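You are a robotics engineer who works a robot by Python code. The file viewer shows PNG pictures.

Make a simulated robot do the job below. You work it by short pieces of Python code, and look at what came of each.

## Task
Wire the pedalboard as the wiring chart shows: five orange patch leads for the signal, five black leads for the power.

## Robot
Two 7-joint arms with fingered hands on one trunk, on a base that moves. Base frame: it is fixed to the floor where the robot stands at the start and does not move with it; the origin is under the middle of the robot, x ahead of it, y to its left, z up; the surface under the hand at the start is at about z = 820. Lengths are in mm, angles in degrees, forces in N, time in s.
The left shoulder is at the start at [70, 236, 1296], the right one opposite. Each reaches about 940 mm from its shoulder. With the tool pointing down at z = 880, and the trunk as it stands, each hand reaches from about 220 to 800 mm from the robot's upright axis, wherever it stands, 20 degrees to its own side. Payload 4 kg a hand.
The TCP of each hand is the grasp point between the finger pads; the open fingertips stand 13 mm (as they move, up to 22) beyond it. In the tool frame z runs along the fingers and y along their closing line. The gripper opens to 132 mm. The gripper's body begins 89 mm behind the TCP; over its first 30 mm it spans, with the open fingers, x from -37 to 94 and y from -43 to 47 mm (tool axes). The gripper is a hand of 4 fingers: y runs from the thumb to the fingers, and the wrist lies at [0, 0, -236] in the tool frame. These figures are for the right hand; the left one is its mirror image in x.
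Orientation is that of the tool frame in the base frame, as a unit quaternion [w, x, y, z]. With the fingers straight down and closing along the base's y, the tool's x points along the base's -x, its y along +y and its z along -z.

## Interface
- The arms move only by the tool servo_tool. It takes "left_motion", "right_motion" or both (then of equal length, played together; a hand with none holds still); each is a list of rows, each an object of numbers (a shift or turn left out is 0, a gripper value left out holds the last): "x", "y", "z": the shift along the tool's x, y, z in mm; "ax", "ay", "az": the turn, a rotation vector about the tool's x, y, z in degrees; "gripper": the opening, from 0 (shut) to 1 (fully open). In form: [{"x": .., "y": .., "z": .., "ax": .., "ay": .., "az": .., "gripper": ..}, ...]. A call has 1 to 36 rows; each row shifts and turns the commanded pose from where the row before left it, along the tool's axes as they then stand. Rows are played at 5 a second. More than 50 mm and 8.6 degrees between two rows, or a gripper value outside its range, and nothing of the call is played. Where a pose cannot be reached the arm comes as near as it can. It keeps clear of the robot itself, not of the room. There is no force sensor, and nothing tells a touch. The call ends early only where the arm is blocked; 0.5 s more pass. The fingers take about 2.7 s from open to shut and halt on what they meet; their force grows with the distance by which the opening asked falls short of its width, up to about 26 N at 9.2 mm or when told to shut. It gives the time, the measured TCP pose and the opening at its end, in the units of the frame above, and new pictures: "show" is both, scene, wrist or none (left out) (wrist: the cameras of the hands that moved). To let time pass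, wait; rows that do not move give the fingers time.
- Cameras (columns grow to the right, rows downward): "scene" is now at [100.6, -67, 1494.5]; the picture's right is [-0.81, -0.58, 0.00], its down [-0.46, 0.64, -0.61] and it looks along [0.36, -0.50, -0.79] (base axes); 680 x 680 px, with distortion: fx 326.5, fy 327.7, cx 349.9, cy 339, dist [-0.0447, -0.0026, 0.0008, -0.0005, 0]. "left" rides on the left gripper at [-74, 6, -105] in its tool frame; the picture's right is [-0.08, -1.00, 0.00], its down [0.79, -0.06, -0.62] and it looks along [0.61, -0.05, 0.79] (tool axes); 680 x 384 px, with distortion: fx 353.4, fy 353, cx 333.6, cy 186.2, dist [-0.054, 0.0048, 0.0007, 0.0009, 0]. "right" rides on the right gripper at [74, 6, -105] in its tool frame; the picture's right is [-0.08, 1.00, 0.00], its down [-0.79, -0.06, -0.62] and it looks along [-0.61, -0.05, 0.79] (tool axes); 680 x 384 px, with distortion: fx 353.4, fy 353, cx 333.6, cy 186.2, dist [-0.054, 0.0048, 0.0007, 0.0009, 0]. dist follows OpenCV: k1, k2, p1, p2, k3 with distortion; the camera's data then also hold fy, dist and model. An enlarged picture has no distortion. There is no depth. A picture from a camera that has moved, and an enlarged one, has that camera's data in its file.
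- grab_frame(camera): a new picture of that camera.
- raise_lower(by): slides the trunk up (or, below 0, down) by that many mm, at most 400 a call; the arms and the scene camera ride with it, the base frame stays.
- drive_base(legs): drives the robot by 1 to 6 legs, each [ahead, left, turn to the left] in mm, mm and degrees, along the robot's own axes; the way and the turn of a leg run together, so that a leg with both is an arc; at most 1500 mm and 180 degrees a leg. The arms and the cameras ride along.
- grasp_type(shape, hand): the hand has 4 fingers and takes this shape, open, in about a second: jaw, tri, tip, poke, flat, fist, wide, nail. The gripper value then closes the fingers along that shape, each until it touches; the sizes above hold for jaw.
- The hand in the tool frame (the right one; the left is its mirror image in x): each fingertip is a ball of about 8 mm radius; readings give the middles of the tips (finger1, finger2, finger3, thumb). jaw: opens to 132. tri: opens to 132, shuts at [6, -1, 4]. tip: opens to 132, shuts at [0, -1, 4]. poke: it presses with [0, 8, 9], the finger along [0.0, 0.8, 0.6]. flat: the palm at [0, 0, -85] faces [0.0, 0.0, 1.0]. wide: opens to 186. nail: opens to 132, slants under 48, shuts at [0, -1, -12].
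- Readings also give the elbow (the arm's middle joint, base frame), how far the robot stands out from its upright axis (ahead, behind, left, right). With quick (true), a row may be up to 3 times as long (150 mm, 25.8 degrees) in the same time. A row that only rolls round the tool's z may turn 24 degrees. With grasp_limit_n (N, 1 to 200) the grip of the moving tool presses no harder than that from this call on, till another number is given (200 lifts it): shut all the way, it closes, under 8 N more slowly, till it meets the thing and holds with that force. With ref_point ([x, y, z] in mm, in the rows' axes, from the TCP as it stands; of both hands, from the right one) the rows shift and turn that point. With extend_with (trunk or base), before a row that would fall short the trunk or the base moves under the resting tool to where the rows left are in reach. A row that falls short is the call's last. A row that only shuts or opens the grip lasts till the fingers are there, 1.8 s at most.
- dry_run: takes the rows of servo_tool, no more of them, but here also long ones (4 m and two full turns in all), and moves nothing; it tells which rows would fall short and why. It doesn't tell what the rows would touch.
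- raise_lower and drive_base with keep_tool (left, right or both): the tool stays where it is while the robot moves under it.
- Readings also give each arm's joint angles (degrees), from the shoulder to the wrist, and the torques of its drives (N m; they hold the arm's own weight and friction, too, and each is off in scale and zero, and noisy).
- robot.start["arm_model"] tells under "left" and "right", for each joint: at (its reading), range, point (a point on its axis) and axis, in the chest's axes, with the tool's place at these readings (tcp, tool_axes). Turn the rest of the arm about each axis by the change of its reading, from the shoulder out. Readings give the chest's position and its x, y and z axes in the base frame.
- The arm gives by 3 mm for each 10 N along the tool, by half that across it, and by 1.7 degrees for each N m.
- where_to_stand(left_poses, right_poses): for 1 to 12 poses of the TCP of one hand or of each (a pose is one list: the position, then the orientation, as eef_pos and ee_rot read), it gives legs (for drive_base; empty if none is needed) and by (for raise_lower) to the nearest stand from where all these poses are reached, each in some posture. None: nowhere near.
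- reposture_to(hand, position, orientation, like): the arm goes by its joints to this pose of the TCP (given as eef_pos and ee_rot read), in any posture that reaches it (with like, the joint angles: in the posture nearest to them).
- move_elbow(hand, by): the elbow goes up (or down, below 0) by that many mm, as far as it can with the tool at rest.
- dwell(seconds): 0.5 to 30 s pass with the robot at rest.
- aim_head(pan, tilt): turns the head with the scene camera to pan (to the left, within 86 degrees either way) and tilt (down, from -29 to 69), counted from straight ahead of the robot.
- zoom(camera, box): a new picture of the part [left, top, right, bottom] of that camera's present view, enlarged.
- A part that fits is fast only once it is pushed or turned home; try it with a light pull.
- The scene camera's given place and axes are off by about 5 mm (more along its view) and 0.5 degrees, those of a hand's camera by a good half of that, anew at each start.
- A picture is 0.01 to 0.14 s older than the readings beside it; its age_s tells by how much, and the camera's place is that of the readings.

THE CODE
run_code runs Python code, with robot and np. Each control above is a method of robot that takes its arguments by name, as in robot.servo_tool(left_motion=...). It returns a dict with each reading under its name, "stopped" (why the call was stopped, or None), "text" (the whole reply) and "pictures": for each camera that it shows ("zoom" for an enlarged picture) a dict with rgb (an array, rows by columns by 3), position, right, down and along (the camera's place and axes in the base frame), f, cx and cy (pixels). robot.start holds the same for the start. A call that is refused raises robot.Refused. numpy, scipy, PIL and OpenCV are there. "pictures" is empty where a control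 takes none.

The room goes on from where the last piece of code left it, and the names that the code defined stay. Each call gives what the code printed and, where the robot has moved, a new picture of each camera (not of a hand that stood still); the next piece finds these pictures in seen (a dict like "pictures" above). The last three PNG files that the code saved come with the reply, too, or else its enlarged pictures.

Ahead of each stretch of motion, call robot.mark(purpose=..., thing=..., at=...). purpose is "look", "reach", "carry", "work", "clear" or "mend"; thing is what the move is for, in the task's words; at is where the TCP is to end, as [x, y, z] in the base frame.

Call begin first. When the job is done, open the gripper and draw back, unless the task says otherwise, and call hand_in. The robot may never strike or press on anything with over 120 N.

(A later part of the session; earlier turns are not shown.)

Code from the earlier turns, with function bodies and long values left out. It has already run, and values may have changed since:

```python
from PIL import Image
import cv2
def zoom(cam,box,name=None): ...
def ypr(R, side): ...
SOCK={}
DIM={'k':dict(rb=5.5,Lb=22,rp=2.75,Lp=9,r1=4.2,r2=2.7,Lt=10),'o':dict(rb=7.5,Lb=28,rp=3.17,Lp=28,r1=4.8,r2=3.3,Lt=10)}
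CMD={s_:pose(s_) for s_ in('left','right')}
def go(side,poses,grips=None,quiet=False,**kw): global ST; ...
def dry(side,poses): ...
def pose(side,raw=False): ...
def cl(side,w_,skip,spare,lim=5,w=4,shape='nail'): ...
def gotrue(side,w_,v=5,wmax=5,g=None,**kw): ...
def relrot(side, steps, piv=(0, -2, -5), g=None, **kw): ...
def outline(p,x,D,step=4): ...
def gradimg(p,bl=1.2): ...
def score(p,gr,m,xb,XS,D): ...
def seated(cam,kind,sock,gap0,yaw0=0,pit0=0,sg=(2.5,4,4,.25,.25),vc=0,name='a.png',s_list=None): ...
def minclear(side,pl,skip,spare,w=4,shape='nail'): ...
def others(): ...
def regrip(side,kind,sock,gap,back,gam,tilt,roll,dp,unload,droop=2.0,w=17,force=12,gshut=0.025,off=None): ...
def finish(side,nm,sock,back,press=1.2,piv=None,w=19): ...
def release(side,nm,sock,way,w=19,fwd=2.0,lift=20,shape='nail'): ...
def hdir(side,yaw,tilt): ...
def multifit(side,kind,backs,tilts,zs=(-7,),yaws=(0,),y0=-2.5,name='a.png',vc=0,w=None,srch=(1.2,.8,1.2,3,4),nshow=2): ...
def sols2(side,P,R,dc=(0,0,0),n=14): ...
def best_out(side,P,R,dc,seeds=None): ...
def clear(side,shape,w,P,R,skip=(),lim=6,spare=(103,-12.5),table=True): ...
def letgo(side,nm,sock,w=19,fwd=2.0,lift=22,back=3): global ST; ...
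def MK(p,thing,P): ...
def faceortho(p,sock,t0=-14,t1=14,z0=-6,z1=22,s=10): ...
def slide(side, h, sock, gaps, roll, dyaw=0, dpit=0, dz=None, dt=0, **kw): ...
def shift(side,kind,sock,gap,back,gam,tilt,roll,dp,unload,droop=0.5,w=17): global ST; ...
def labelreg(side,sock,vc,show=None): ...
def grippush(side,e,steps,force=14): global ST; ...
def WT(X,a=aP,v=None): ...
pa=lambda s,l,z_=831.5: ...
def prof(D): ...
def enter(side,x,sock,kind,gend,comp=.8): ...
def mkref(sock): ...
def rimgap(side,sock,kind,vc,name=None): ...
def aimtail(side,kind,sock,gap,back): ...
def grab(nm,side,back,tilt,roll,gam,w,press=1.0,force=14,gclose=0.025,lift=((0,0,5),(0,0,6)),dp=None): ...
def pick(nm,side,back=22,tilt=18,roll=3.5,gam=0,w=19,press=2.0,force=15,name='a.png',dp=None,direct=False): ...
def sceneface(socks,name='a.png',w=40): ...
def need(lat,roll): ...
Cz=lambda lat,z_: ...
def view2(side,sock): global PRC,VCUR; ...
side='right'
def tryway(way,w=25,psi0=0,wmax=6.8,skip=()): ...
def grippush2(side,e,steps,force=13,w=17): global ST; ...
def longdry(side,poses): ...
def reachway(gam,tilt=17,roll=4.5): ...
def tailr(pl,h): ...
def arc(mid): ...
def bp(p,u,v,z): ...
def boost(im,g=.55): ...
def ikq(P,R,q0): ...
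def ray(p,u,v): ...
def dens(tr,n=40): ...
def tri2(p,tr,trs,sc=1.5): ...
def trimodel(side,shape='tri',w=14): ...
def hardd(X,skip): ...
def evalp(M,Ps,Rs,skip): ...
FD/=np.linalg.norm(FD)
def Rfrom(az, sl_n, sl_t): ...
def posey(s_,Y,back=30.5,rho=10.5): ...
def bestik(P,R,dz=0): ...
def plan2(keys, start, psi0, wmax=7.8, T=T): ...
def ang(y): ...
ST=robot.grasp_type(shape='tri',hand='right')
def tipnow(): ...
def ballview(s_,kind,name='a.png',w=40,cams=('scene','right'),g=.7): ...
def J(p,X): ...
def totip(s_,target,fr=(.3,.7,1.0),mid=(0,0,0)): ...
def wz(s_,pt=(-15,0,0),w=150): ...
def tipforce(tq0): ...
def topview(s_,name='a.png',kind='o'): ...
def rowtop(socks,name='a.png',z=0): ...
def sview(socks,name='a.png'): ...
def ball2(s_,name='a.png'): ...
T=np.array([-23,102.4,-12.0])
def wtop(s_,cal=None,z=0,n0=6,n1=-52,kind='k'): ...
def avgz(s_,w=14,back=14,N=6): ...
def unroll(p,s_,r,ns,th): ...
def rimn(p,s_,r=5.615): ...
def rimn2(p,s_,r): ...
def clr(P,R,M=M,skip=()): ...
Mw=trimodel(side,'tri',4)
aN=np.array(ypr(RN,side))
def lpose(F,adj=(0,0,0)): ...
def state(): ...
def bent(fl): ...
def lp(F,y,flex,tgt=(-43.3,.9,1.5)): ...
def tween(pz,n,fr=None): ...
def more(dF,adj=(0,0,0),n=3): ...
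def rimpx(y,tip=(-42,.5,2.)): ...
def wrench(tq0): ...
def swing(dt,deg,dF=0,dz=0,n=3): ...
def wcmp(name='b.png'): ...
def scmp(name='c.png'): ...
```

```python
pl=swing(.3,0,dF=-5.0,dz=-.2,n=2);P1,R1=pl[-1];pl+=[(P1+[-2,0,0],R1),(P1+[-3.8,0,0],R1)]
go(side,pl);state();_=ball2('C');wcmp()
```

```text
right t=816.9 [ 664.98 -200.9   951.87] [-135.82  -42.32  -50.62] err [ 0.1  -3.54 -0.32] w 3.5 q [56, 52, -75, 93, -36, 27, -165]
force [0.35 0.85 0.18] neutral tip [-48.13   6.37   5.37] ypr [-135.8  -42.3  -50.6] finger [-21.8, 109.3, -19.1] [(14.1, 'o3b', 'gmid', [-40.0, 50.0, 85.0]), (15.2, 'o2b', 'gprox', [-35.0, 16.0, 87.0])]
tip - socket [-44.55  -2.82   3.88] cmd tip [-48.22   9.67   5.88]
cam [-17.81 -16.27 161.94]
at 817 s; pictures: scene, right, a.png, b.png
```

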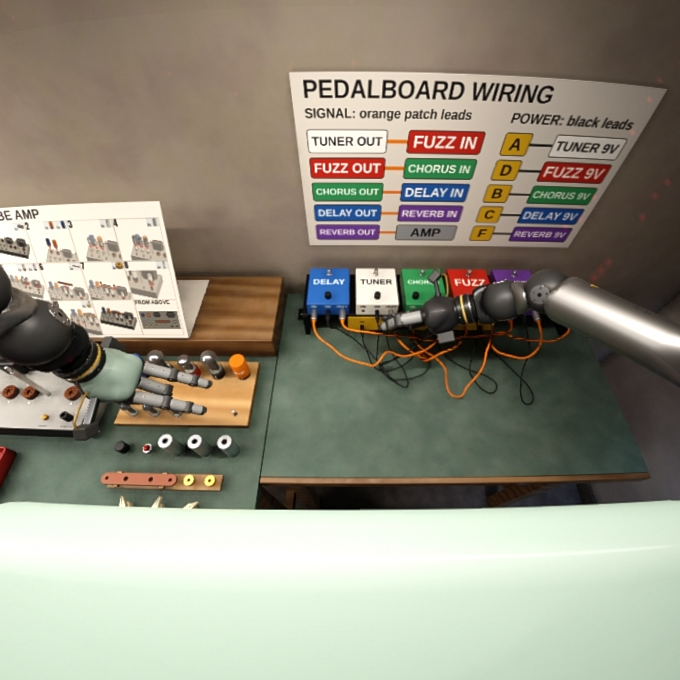

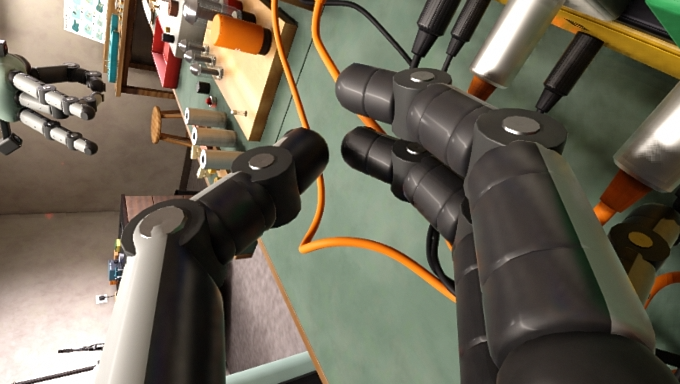

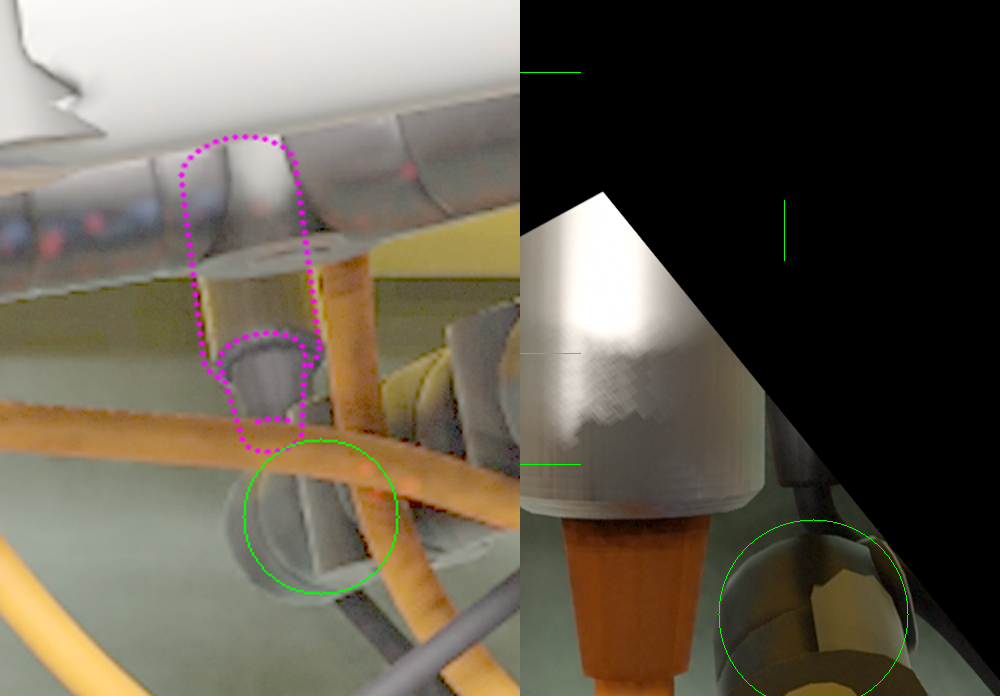

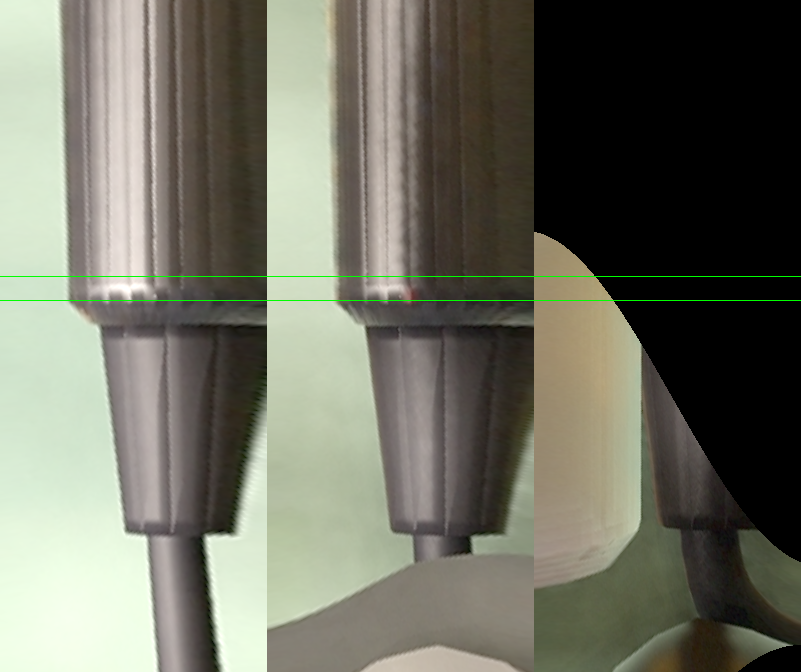

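```python
S=SOCK['C'];print(CMD[side][1]@FD)
aM=np.array(ypr(Rfrom(105,21,16),side));aM[0]+=360
keys=[(S+[-48.5,4.5,16],aM,6),(S+[-51,-2,32],aN,10),(S+[-57.5,-10,56],aN,16),(S+[-69,-19,90],aN,24),(S+[-108,-45,138],aN,36),(np.array((490,-630,1000.)),np.array((200,-20,-30.)),45)]
pl=plan2(keys,CMD[side],229,T=T)
Ps_=np.array([p for p,R in pl]);Rs_=np.array([R for p,R in pl])
hd,sd=evalp(Mw,Ps_,Rs_,());print(len(pl),hd.round(0),sd.round(1));print(dry(side,pl));print(evalp(Mw,CMD[side][0][None],CMD[side][1][None],()))
print(np.round(Ps_+Rs_@T-S,0)[:12])
```

```text
[ 0.38  0.27 -0.89]
18 [  9.  11.  15.  14.  14.  15.  29.  53.  86. 107. 127. 145. 159. 173. 172. 172. 172. 172.] [ -9.   -7.7  -6.2  -4.   -1.8   1.7  11.7  35.1  66.2  84.8 100.8 117.8 134.9 150.2 165.9 189.  199.6 203.1]
every row is in reach
(array([9.24]), array([-10.51]))
[[ -48.    8.    8.]
 [ -48.    6.   14.]
 [ -49.    2.   21.]
 [ -51.   -1.   30.]
 [ -54.   -6.   43.]
 [ -58.  -10.   57.]
 [ -65.  -16.   79.]
 [ -76.  -24.  104.]
 [ -96.  -35.  131.]
 [-123.  -61.  138.]
 [-148.  -97.  138.]
 [-169. -135.  138.]]
at 817 s; pictures: scene
```

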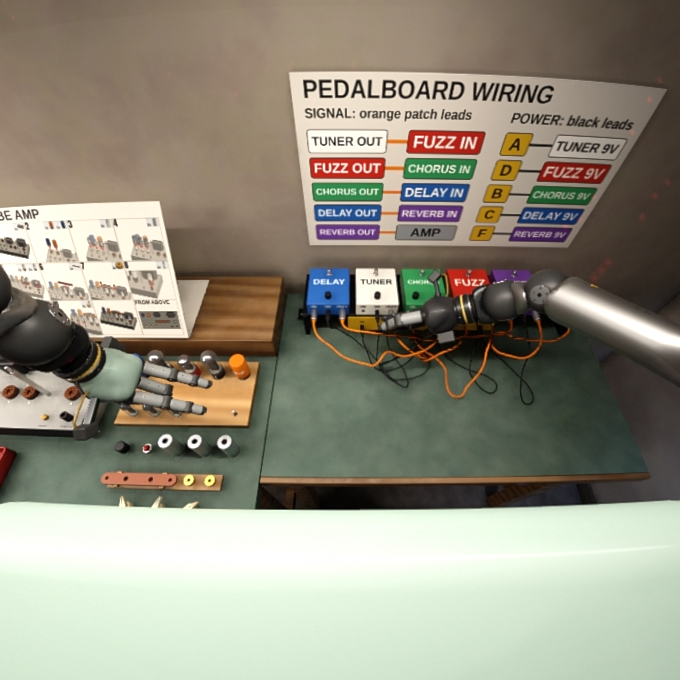

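```python
MK('clear','power plug in supply C',pl[-1][0])
plA,plB=pl[:11],pl[11:]
go(side,plA);print(ST['right_fingertips'])
ims=[]
for s_ in ['B','C','tuner_9v','chorus_9v','chorus_in','tuner_out']:
    kind='k' if (len(s_)==1 or '9v' in s_) else 'o';r=DIM[kind]['rb']
    p=avgz(s_,w=15,back=16);print(s_,'rim at n=%.2f'%rimn2(p,s_,r))
    ns=np.arange(5,-45,-1/16);im=unroll(p,s_,r,ns,np.arange(-70,70,.7));im=(255*(im/im.max())**.55).astype(np.uint8).copy()
    for n_ in (0,-DIM[kind]['Lb']):cv2.line(im,(0,int((5-n_)*16)),(30,int((5-n_)*16)),(0,255,0),1)
    ims.append(im)
Image.fromarray(np.hstack(ims)).save('a.png')
```

```text
right t=820.2 [ 558.83 -300.95 1079.44] [-134.37  -36.21  -47.49] err [-0.32 -1.62  0.73] w 3.5 q [65, 78, -70, 117, -49, 37, -160]
[[22.7, 9.4, 5.5], [0.2, 10.1, 5.0], [-22.8, 100.4, -10.9], [-0.2, -11.9, 4.4]]
B rim at n=-0.36
C rim at n=-0.23
tuner_9v rim at n=-0.16
chorus_9v rim at n=-0.48
chorus_in rim at n=-0.85
tuner_out rim at n=-0.06
at 820 s; pictures: scene, right, a.png
```

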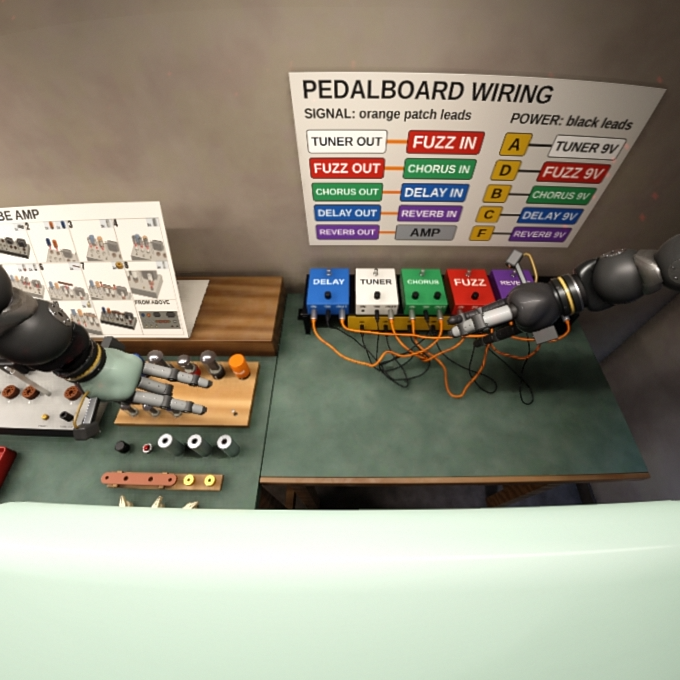

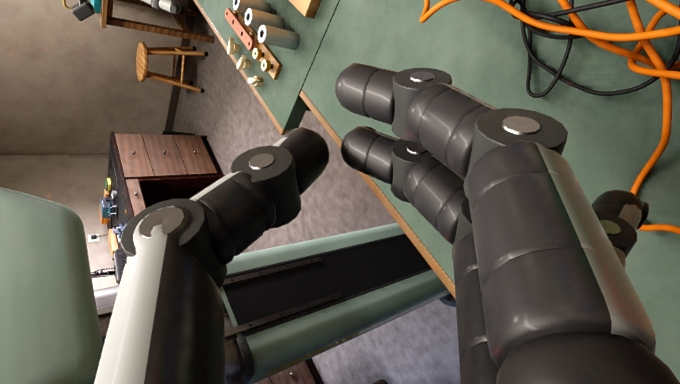

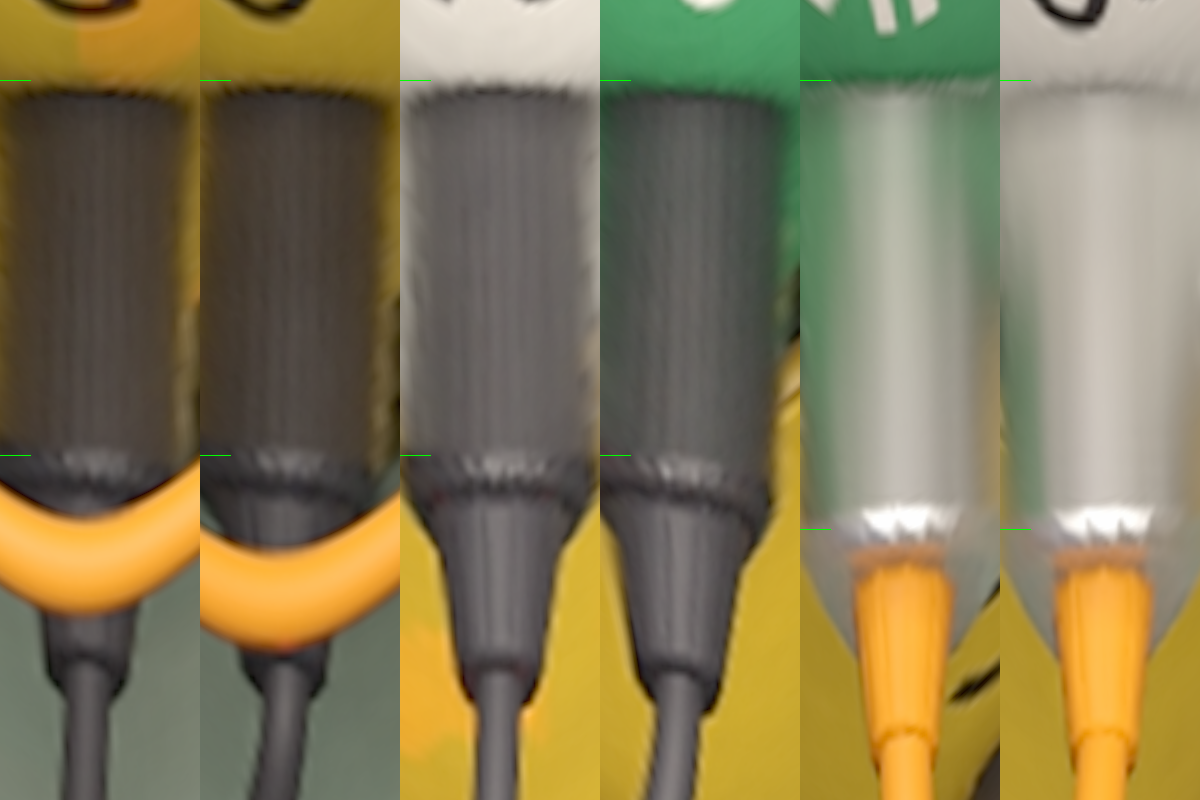

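```python
P0,R0=CMD[side]
plB=plan2([(np.array((490,-630,1000.)),np.array((200,-20,-30.)),45)],CMD[side],226,T=T);print(len(plB),dry(side,plB))
MK('clear','pedalboard',plB[-1][0])
go(side,plB,list(np.linspace(4/132,.9,len(plB)+1)[1:]))
out=[]
for grp,kind,name in ((['A','B','C','D','F','delay_9v','tuner_9v','chorus_9v','fuzz_9v','reverb_9v'],'k','a.png'),(['delay_in','delay_out','tuner_out','chorus_in','chorus_out','fuzz_in','fuzz_out','reverb_in','reverb_out','amp'],'o','b.png')):
    ims=[];r=DIM[kind]['rb']
    for s_ in grp:
        p=avgz(s_,w=15,back=16,N=4);out.append('%s %.2f'%(s_,rimn2(p,s_,r)))
        ns=np.arange(5,-45,-1/14);im=unroll(p,s_,r,ns,np.arange(-70,70,1.0));im=(255*(im/im.max())**.6).astype(np.uint8).copy()
        for n_ in (0,-DIM[kind]['Lb']):cv2.line(im,(0,int((5-n_)*14)),(25,int((5-n_)*14)),(0,255,0),1)
        ims.append(im)
    Image.fromarray(np.hstack(ims)).save(name)
print(out)
Image.fromarray(np.hstack([zoom('scene',[295,255,455,415])['rgb'],zoom('scene',[435,255,595,415])['rgb']])).save('c.png')
```

```text
8 every row is in reach
right t=823.3 [ 483.41 -537.24 1046.21] [-159.92  -19.88  -30.01] err [ 0.15 -0.97 -2.04] w 98.7 q [38, 109, -53, 116, -50, 38, -172]
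['A -0.32', 'B -0.45', 'C -0.32', 'D -0.23', 'F -0.41', 'delay_9v -0.03', 'tuner_9v -0.28', 'chorus_9v -0.62', 'fuzz_9v -0.25', 'reverb_9v -0.01', 'delay_in -0.94', 'delay_out -0.23', 'tuner_out -0.12', 'chorus_in -0.53', 'chorus_out -0.76', 'fuzz_in 0.01', 'fuzz_out -0.67', 'reverb_in -0.60', 'reverb_out -0.76', 'amp -0.67']
at 824 s; pictures: scene, right, a.png, b.png, c.png
```

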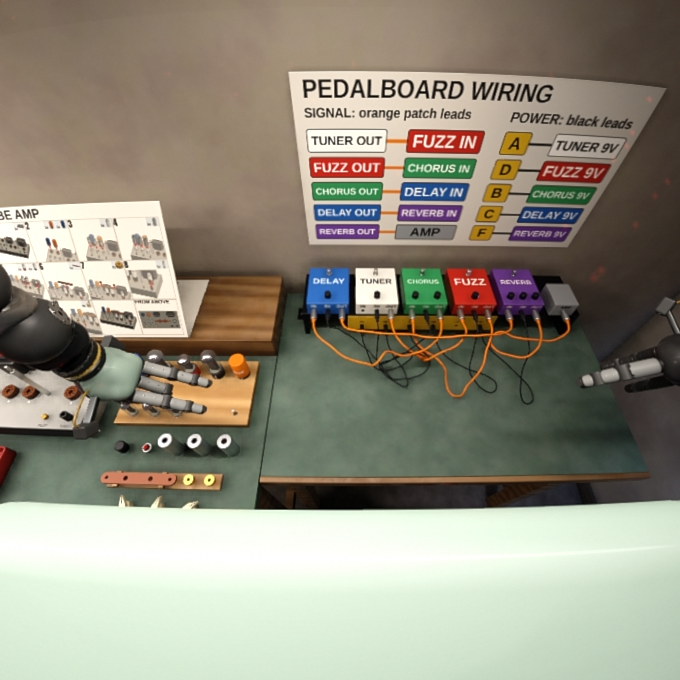

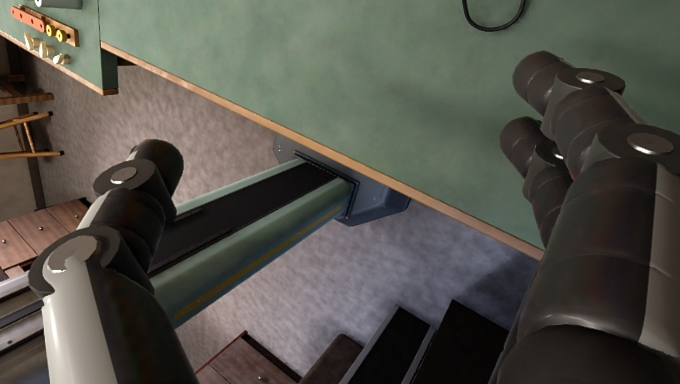

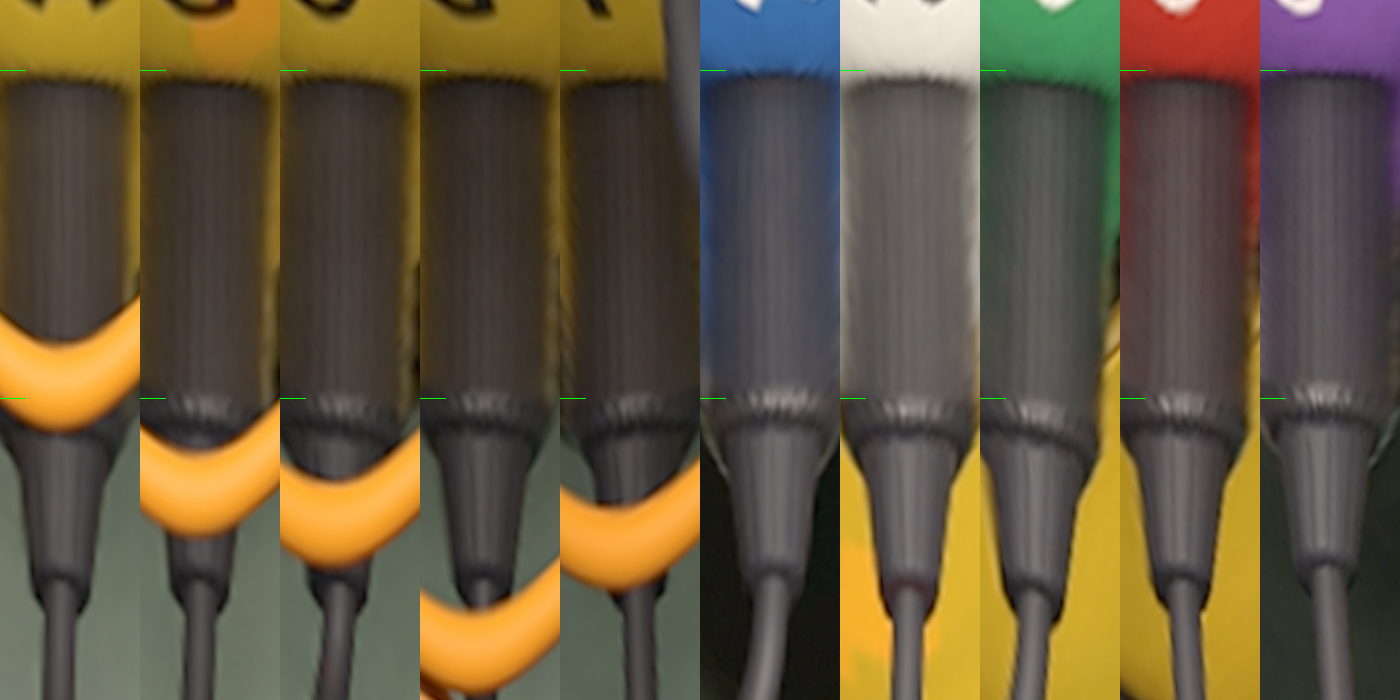

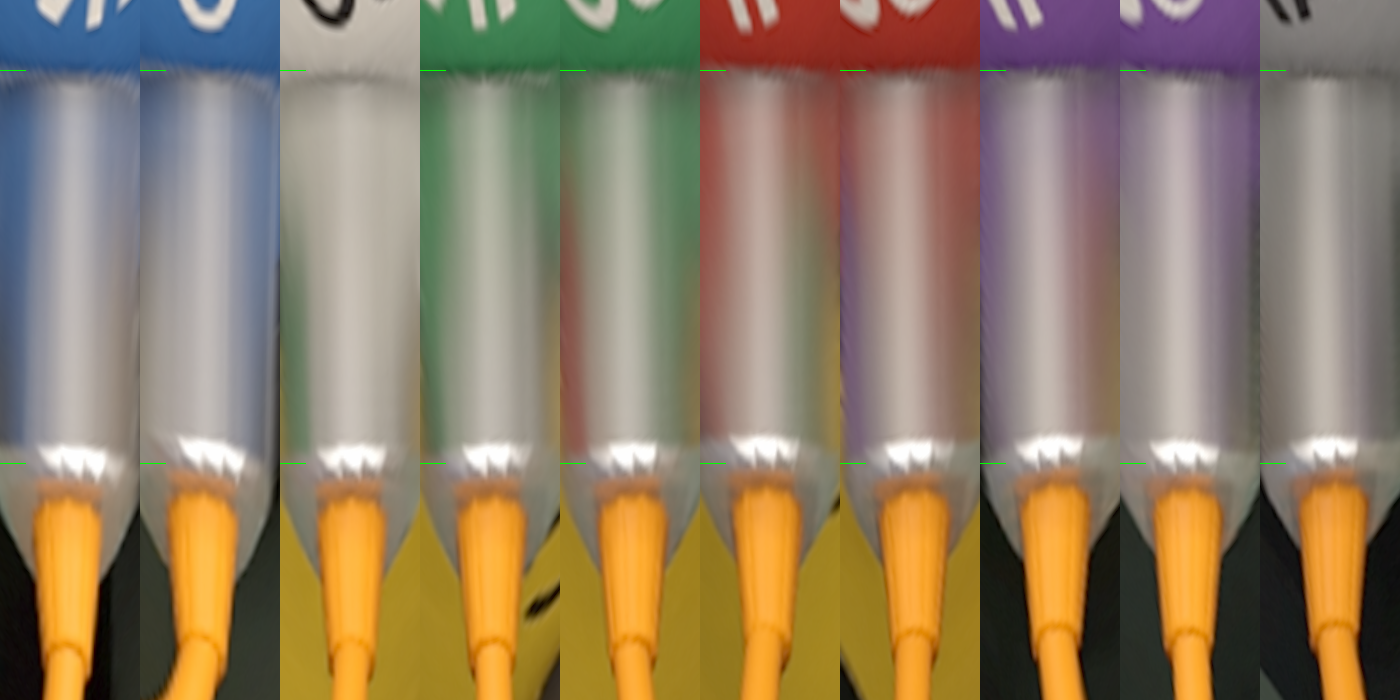

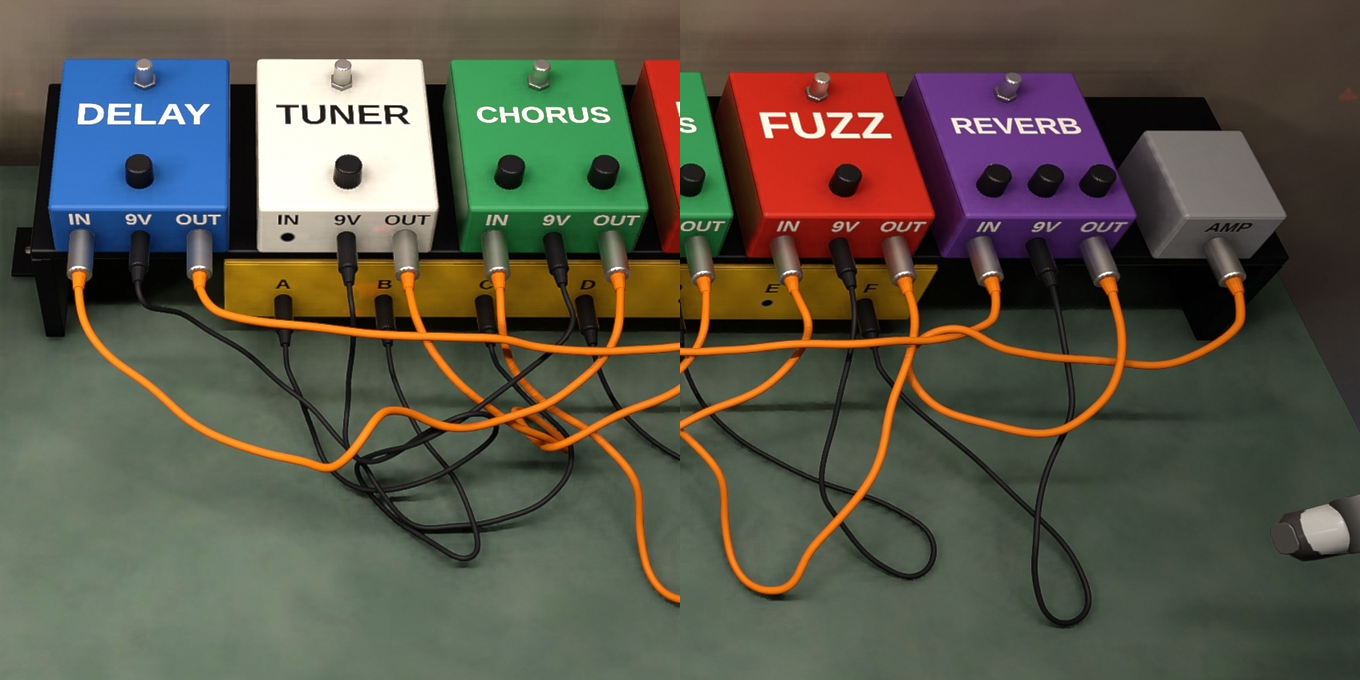

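```python
PL_,RL_=pose('left');print(PL_,RL_.round(2),'lowest open tip z',min((PL_+RL_@np.array(v))[2] for v in [(0,76,5),(0,-76,4),(23,103,-12),(-23,103,-12)]))
robot.mark(purpose='clear',thing='left hand',at=[float(v) for v in ST['left_eef_pos']])
ST=robot.servo_tool(left_motion=[{'gripper':0.7}])
print(ST['stopped'],ST['left_gripper_width'],ST['right_gripper_width'])
Image.fromarray(boost(np.mean([zoom('scene',[345,315,445,400])['rgb'] for _ in range(4)],0),.6)).resize((1200,1020),Image.BICUBIC).save('a.png')
Image.fromarray(zoom('scene',[285,65,670,255])['rgb']).save('b.png')
```

```text
[471.81 228.7  998.67] [[ 1.    0.    0.09]
 [ 0.01 -1.   -0.08]
 [ 0.09  0.08 -0.99]] lowest open tip z 988.2378183736794
None 91.1 118.5
at 826 s; pictures: scene, right, left, a.png, b.png
```

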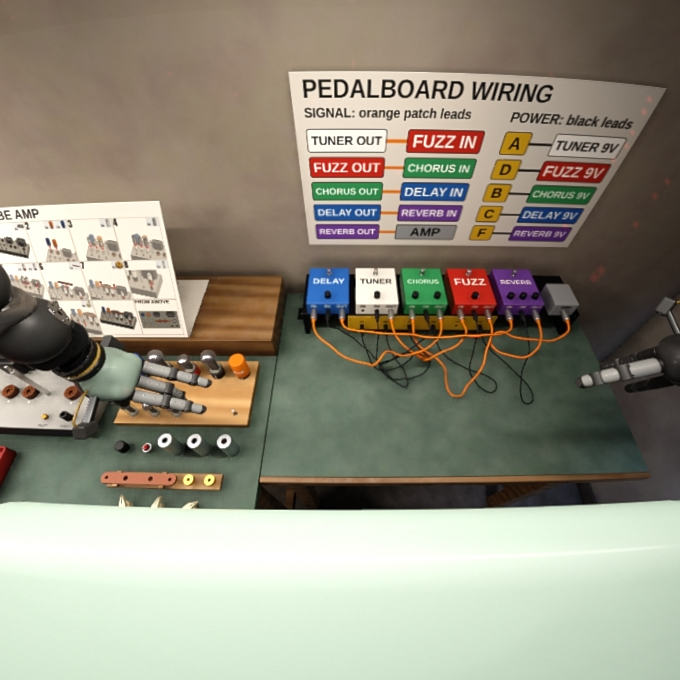

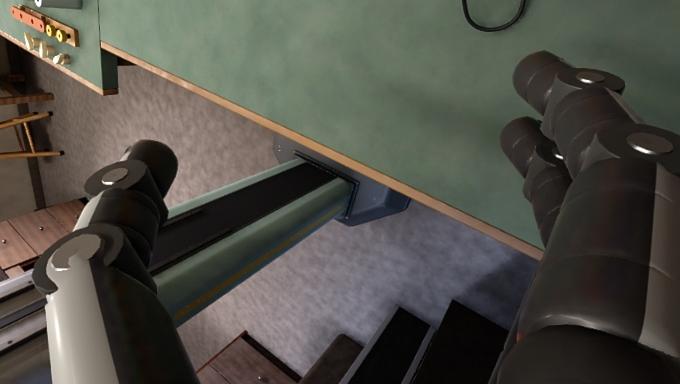

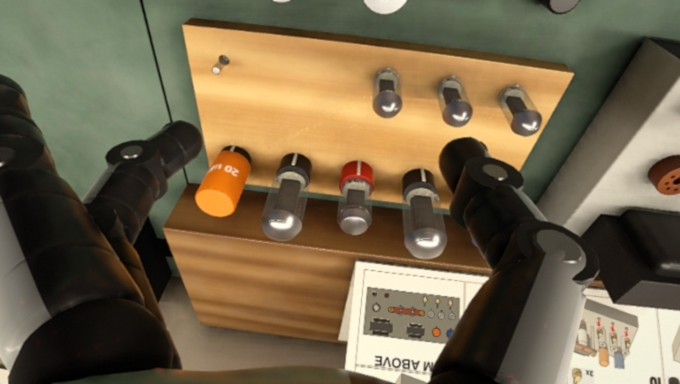

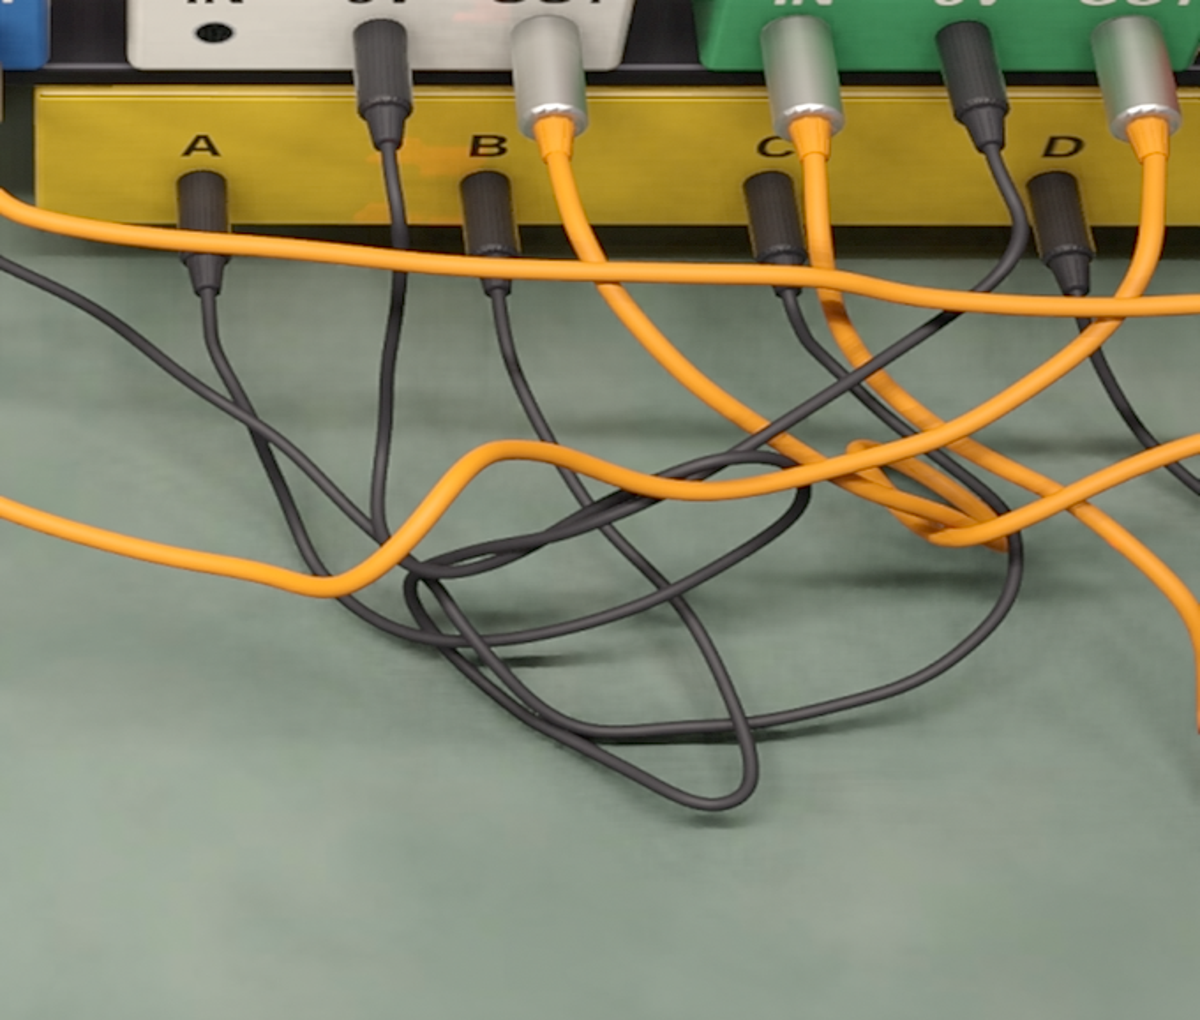

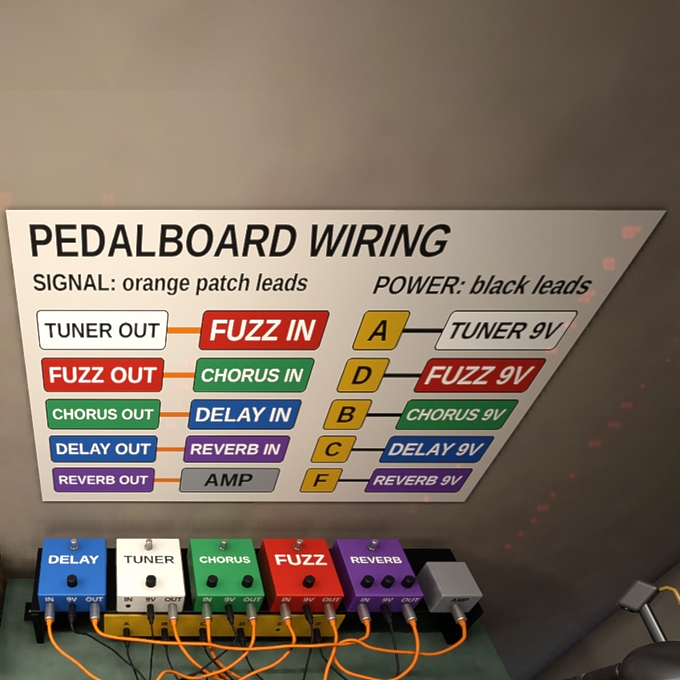

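Request:
hand_in()

```text
Handed in.
```

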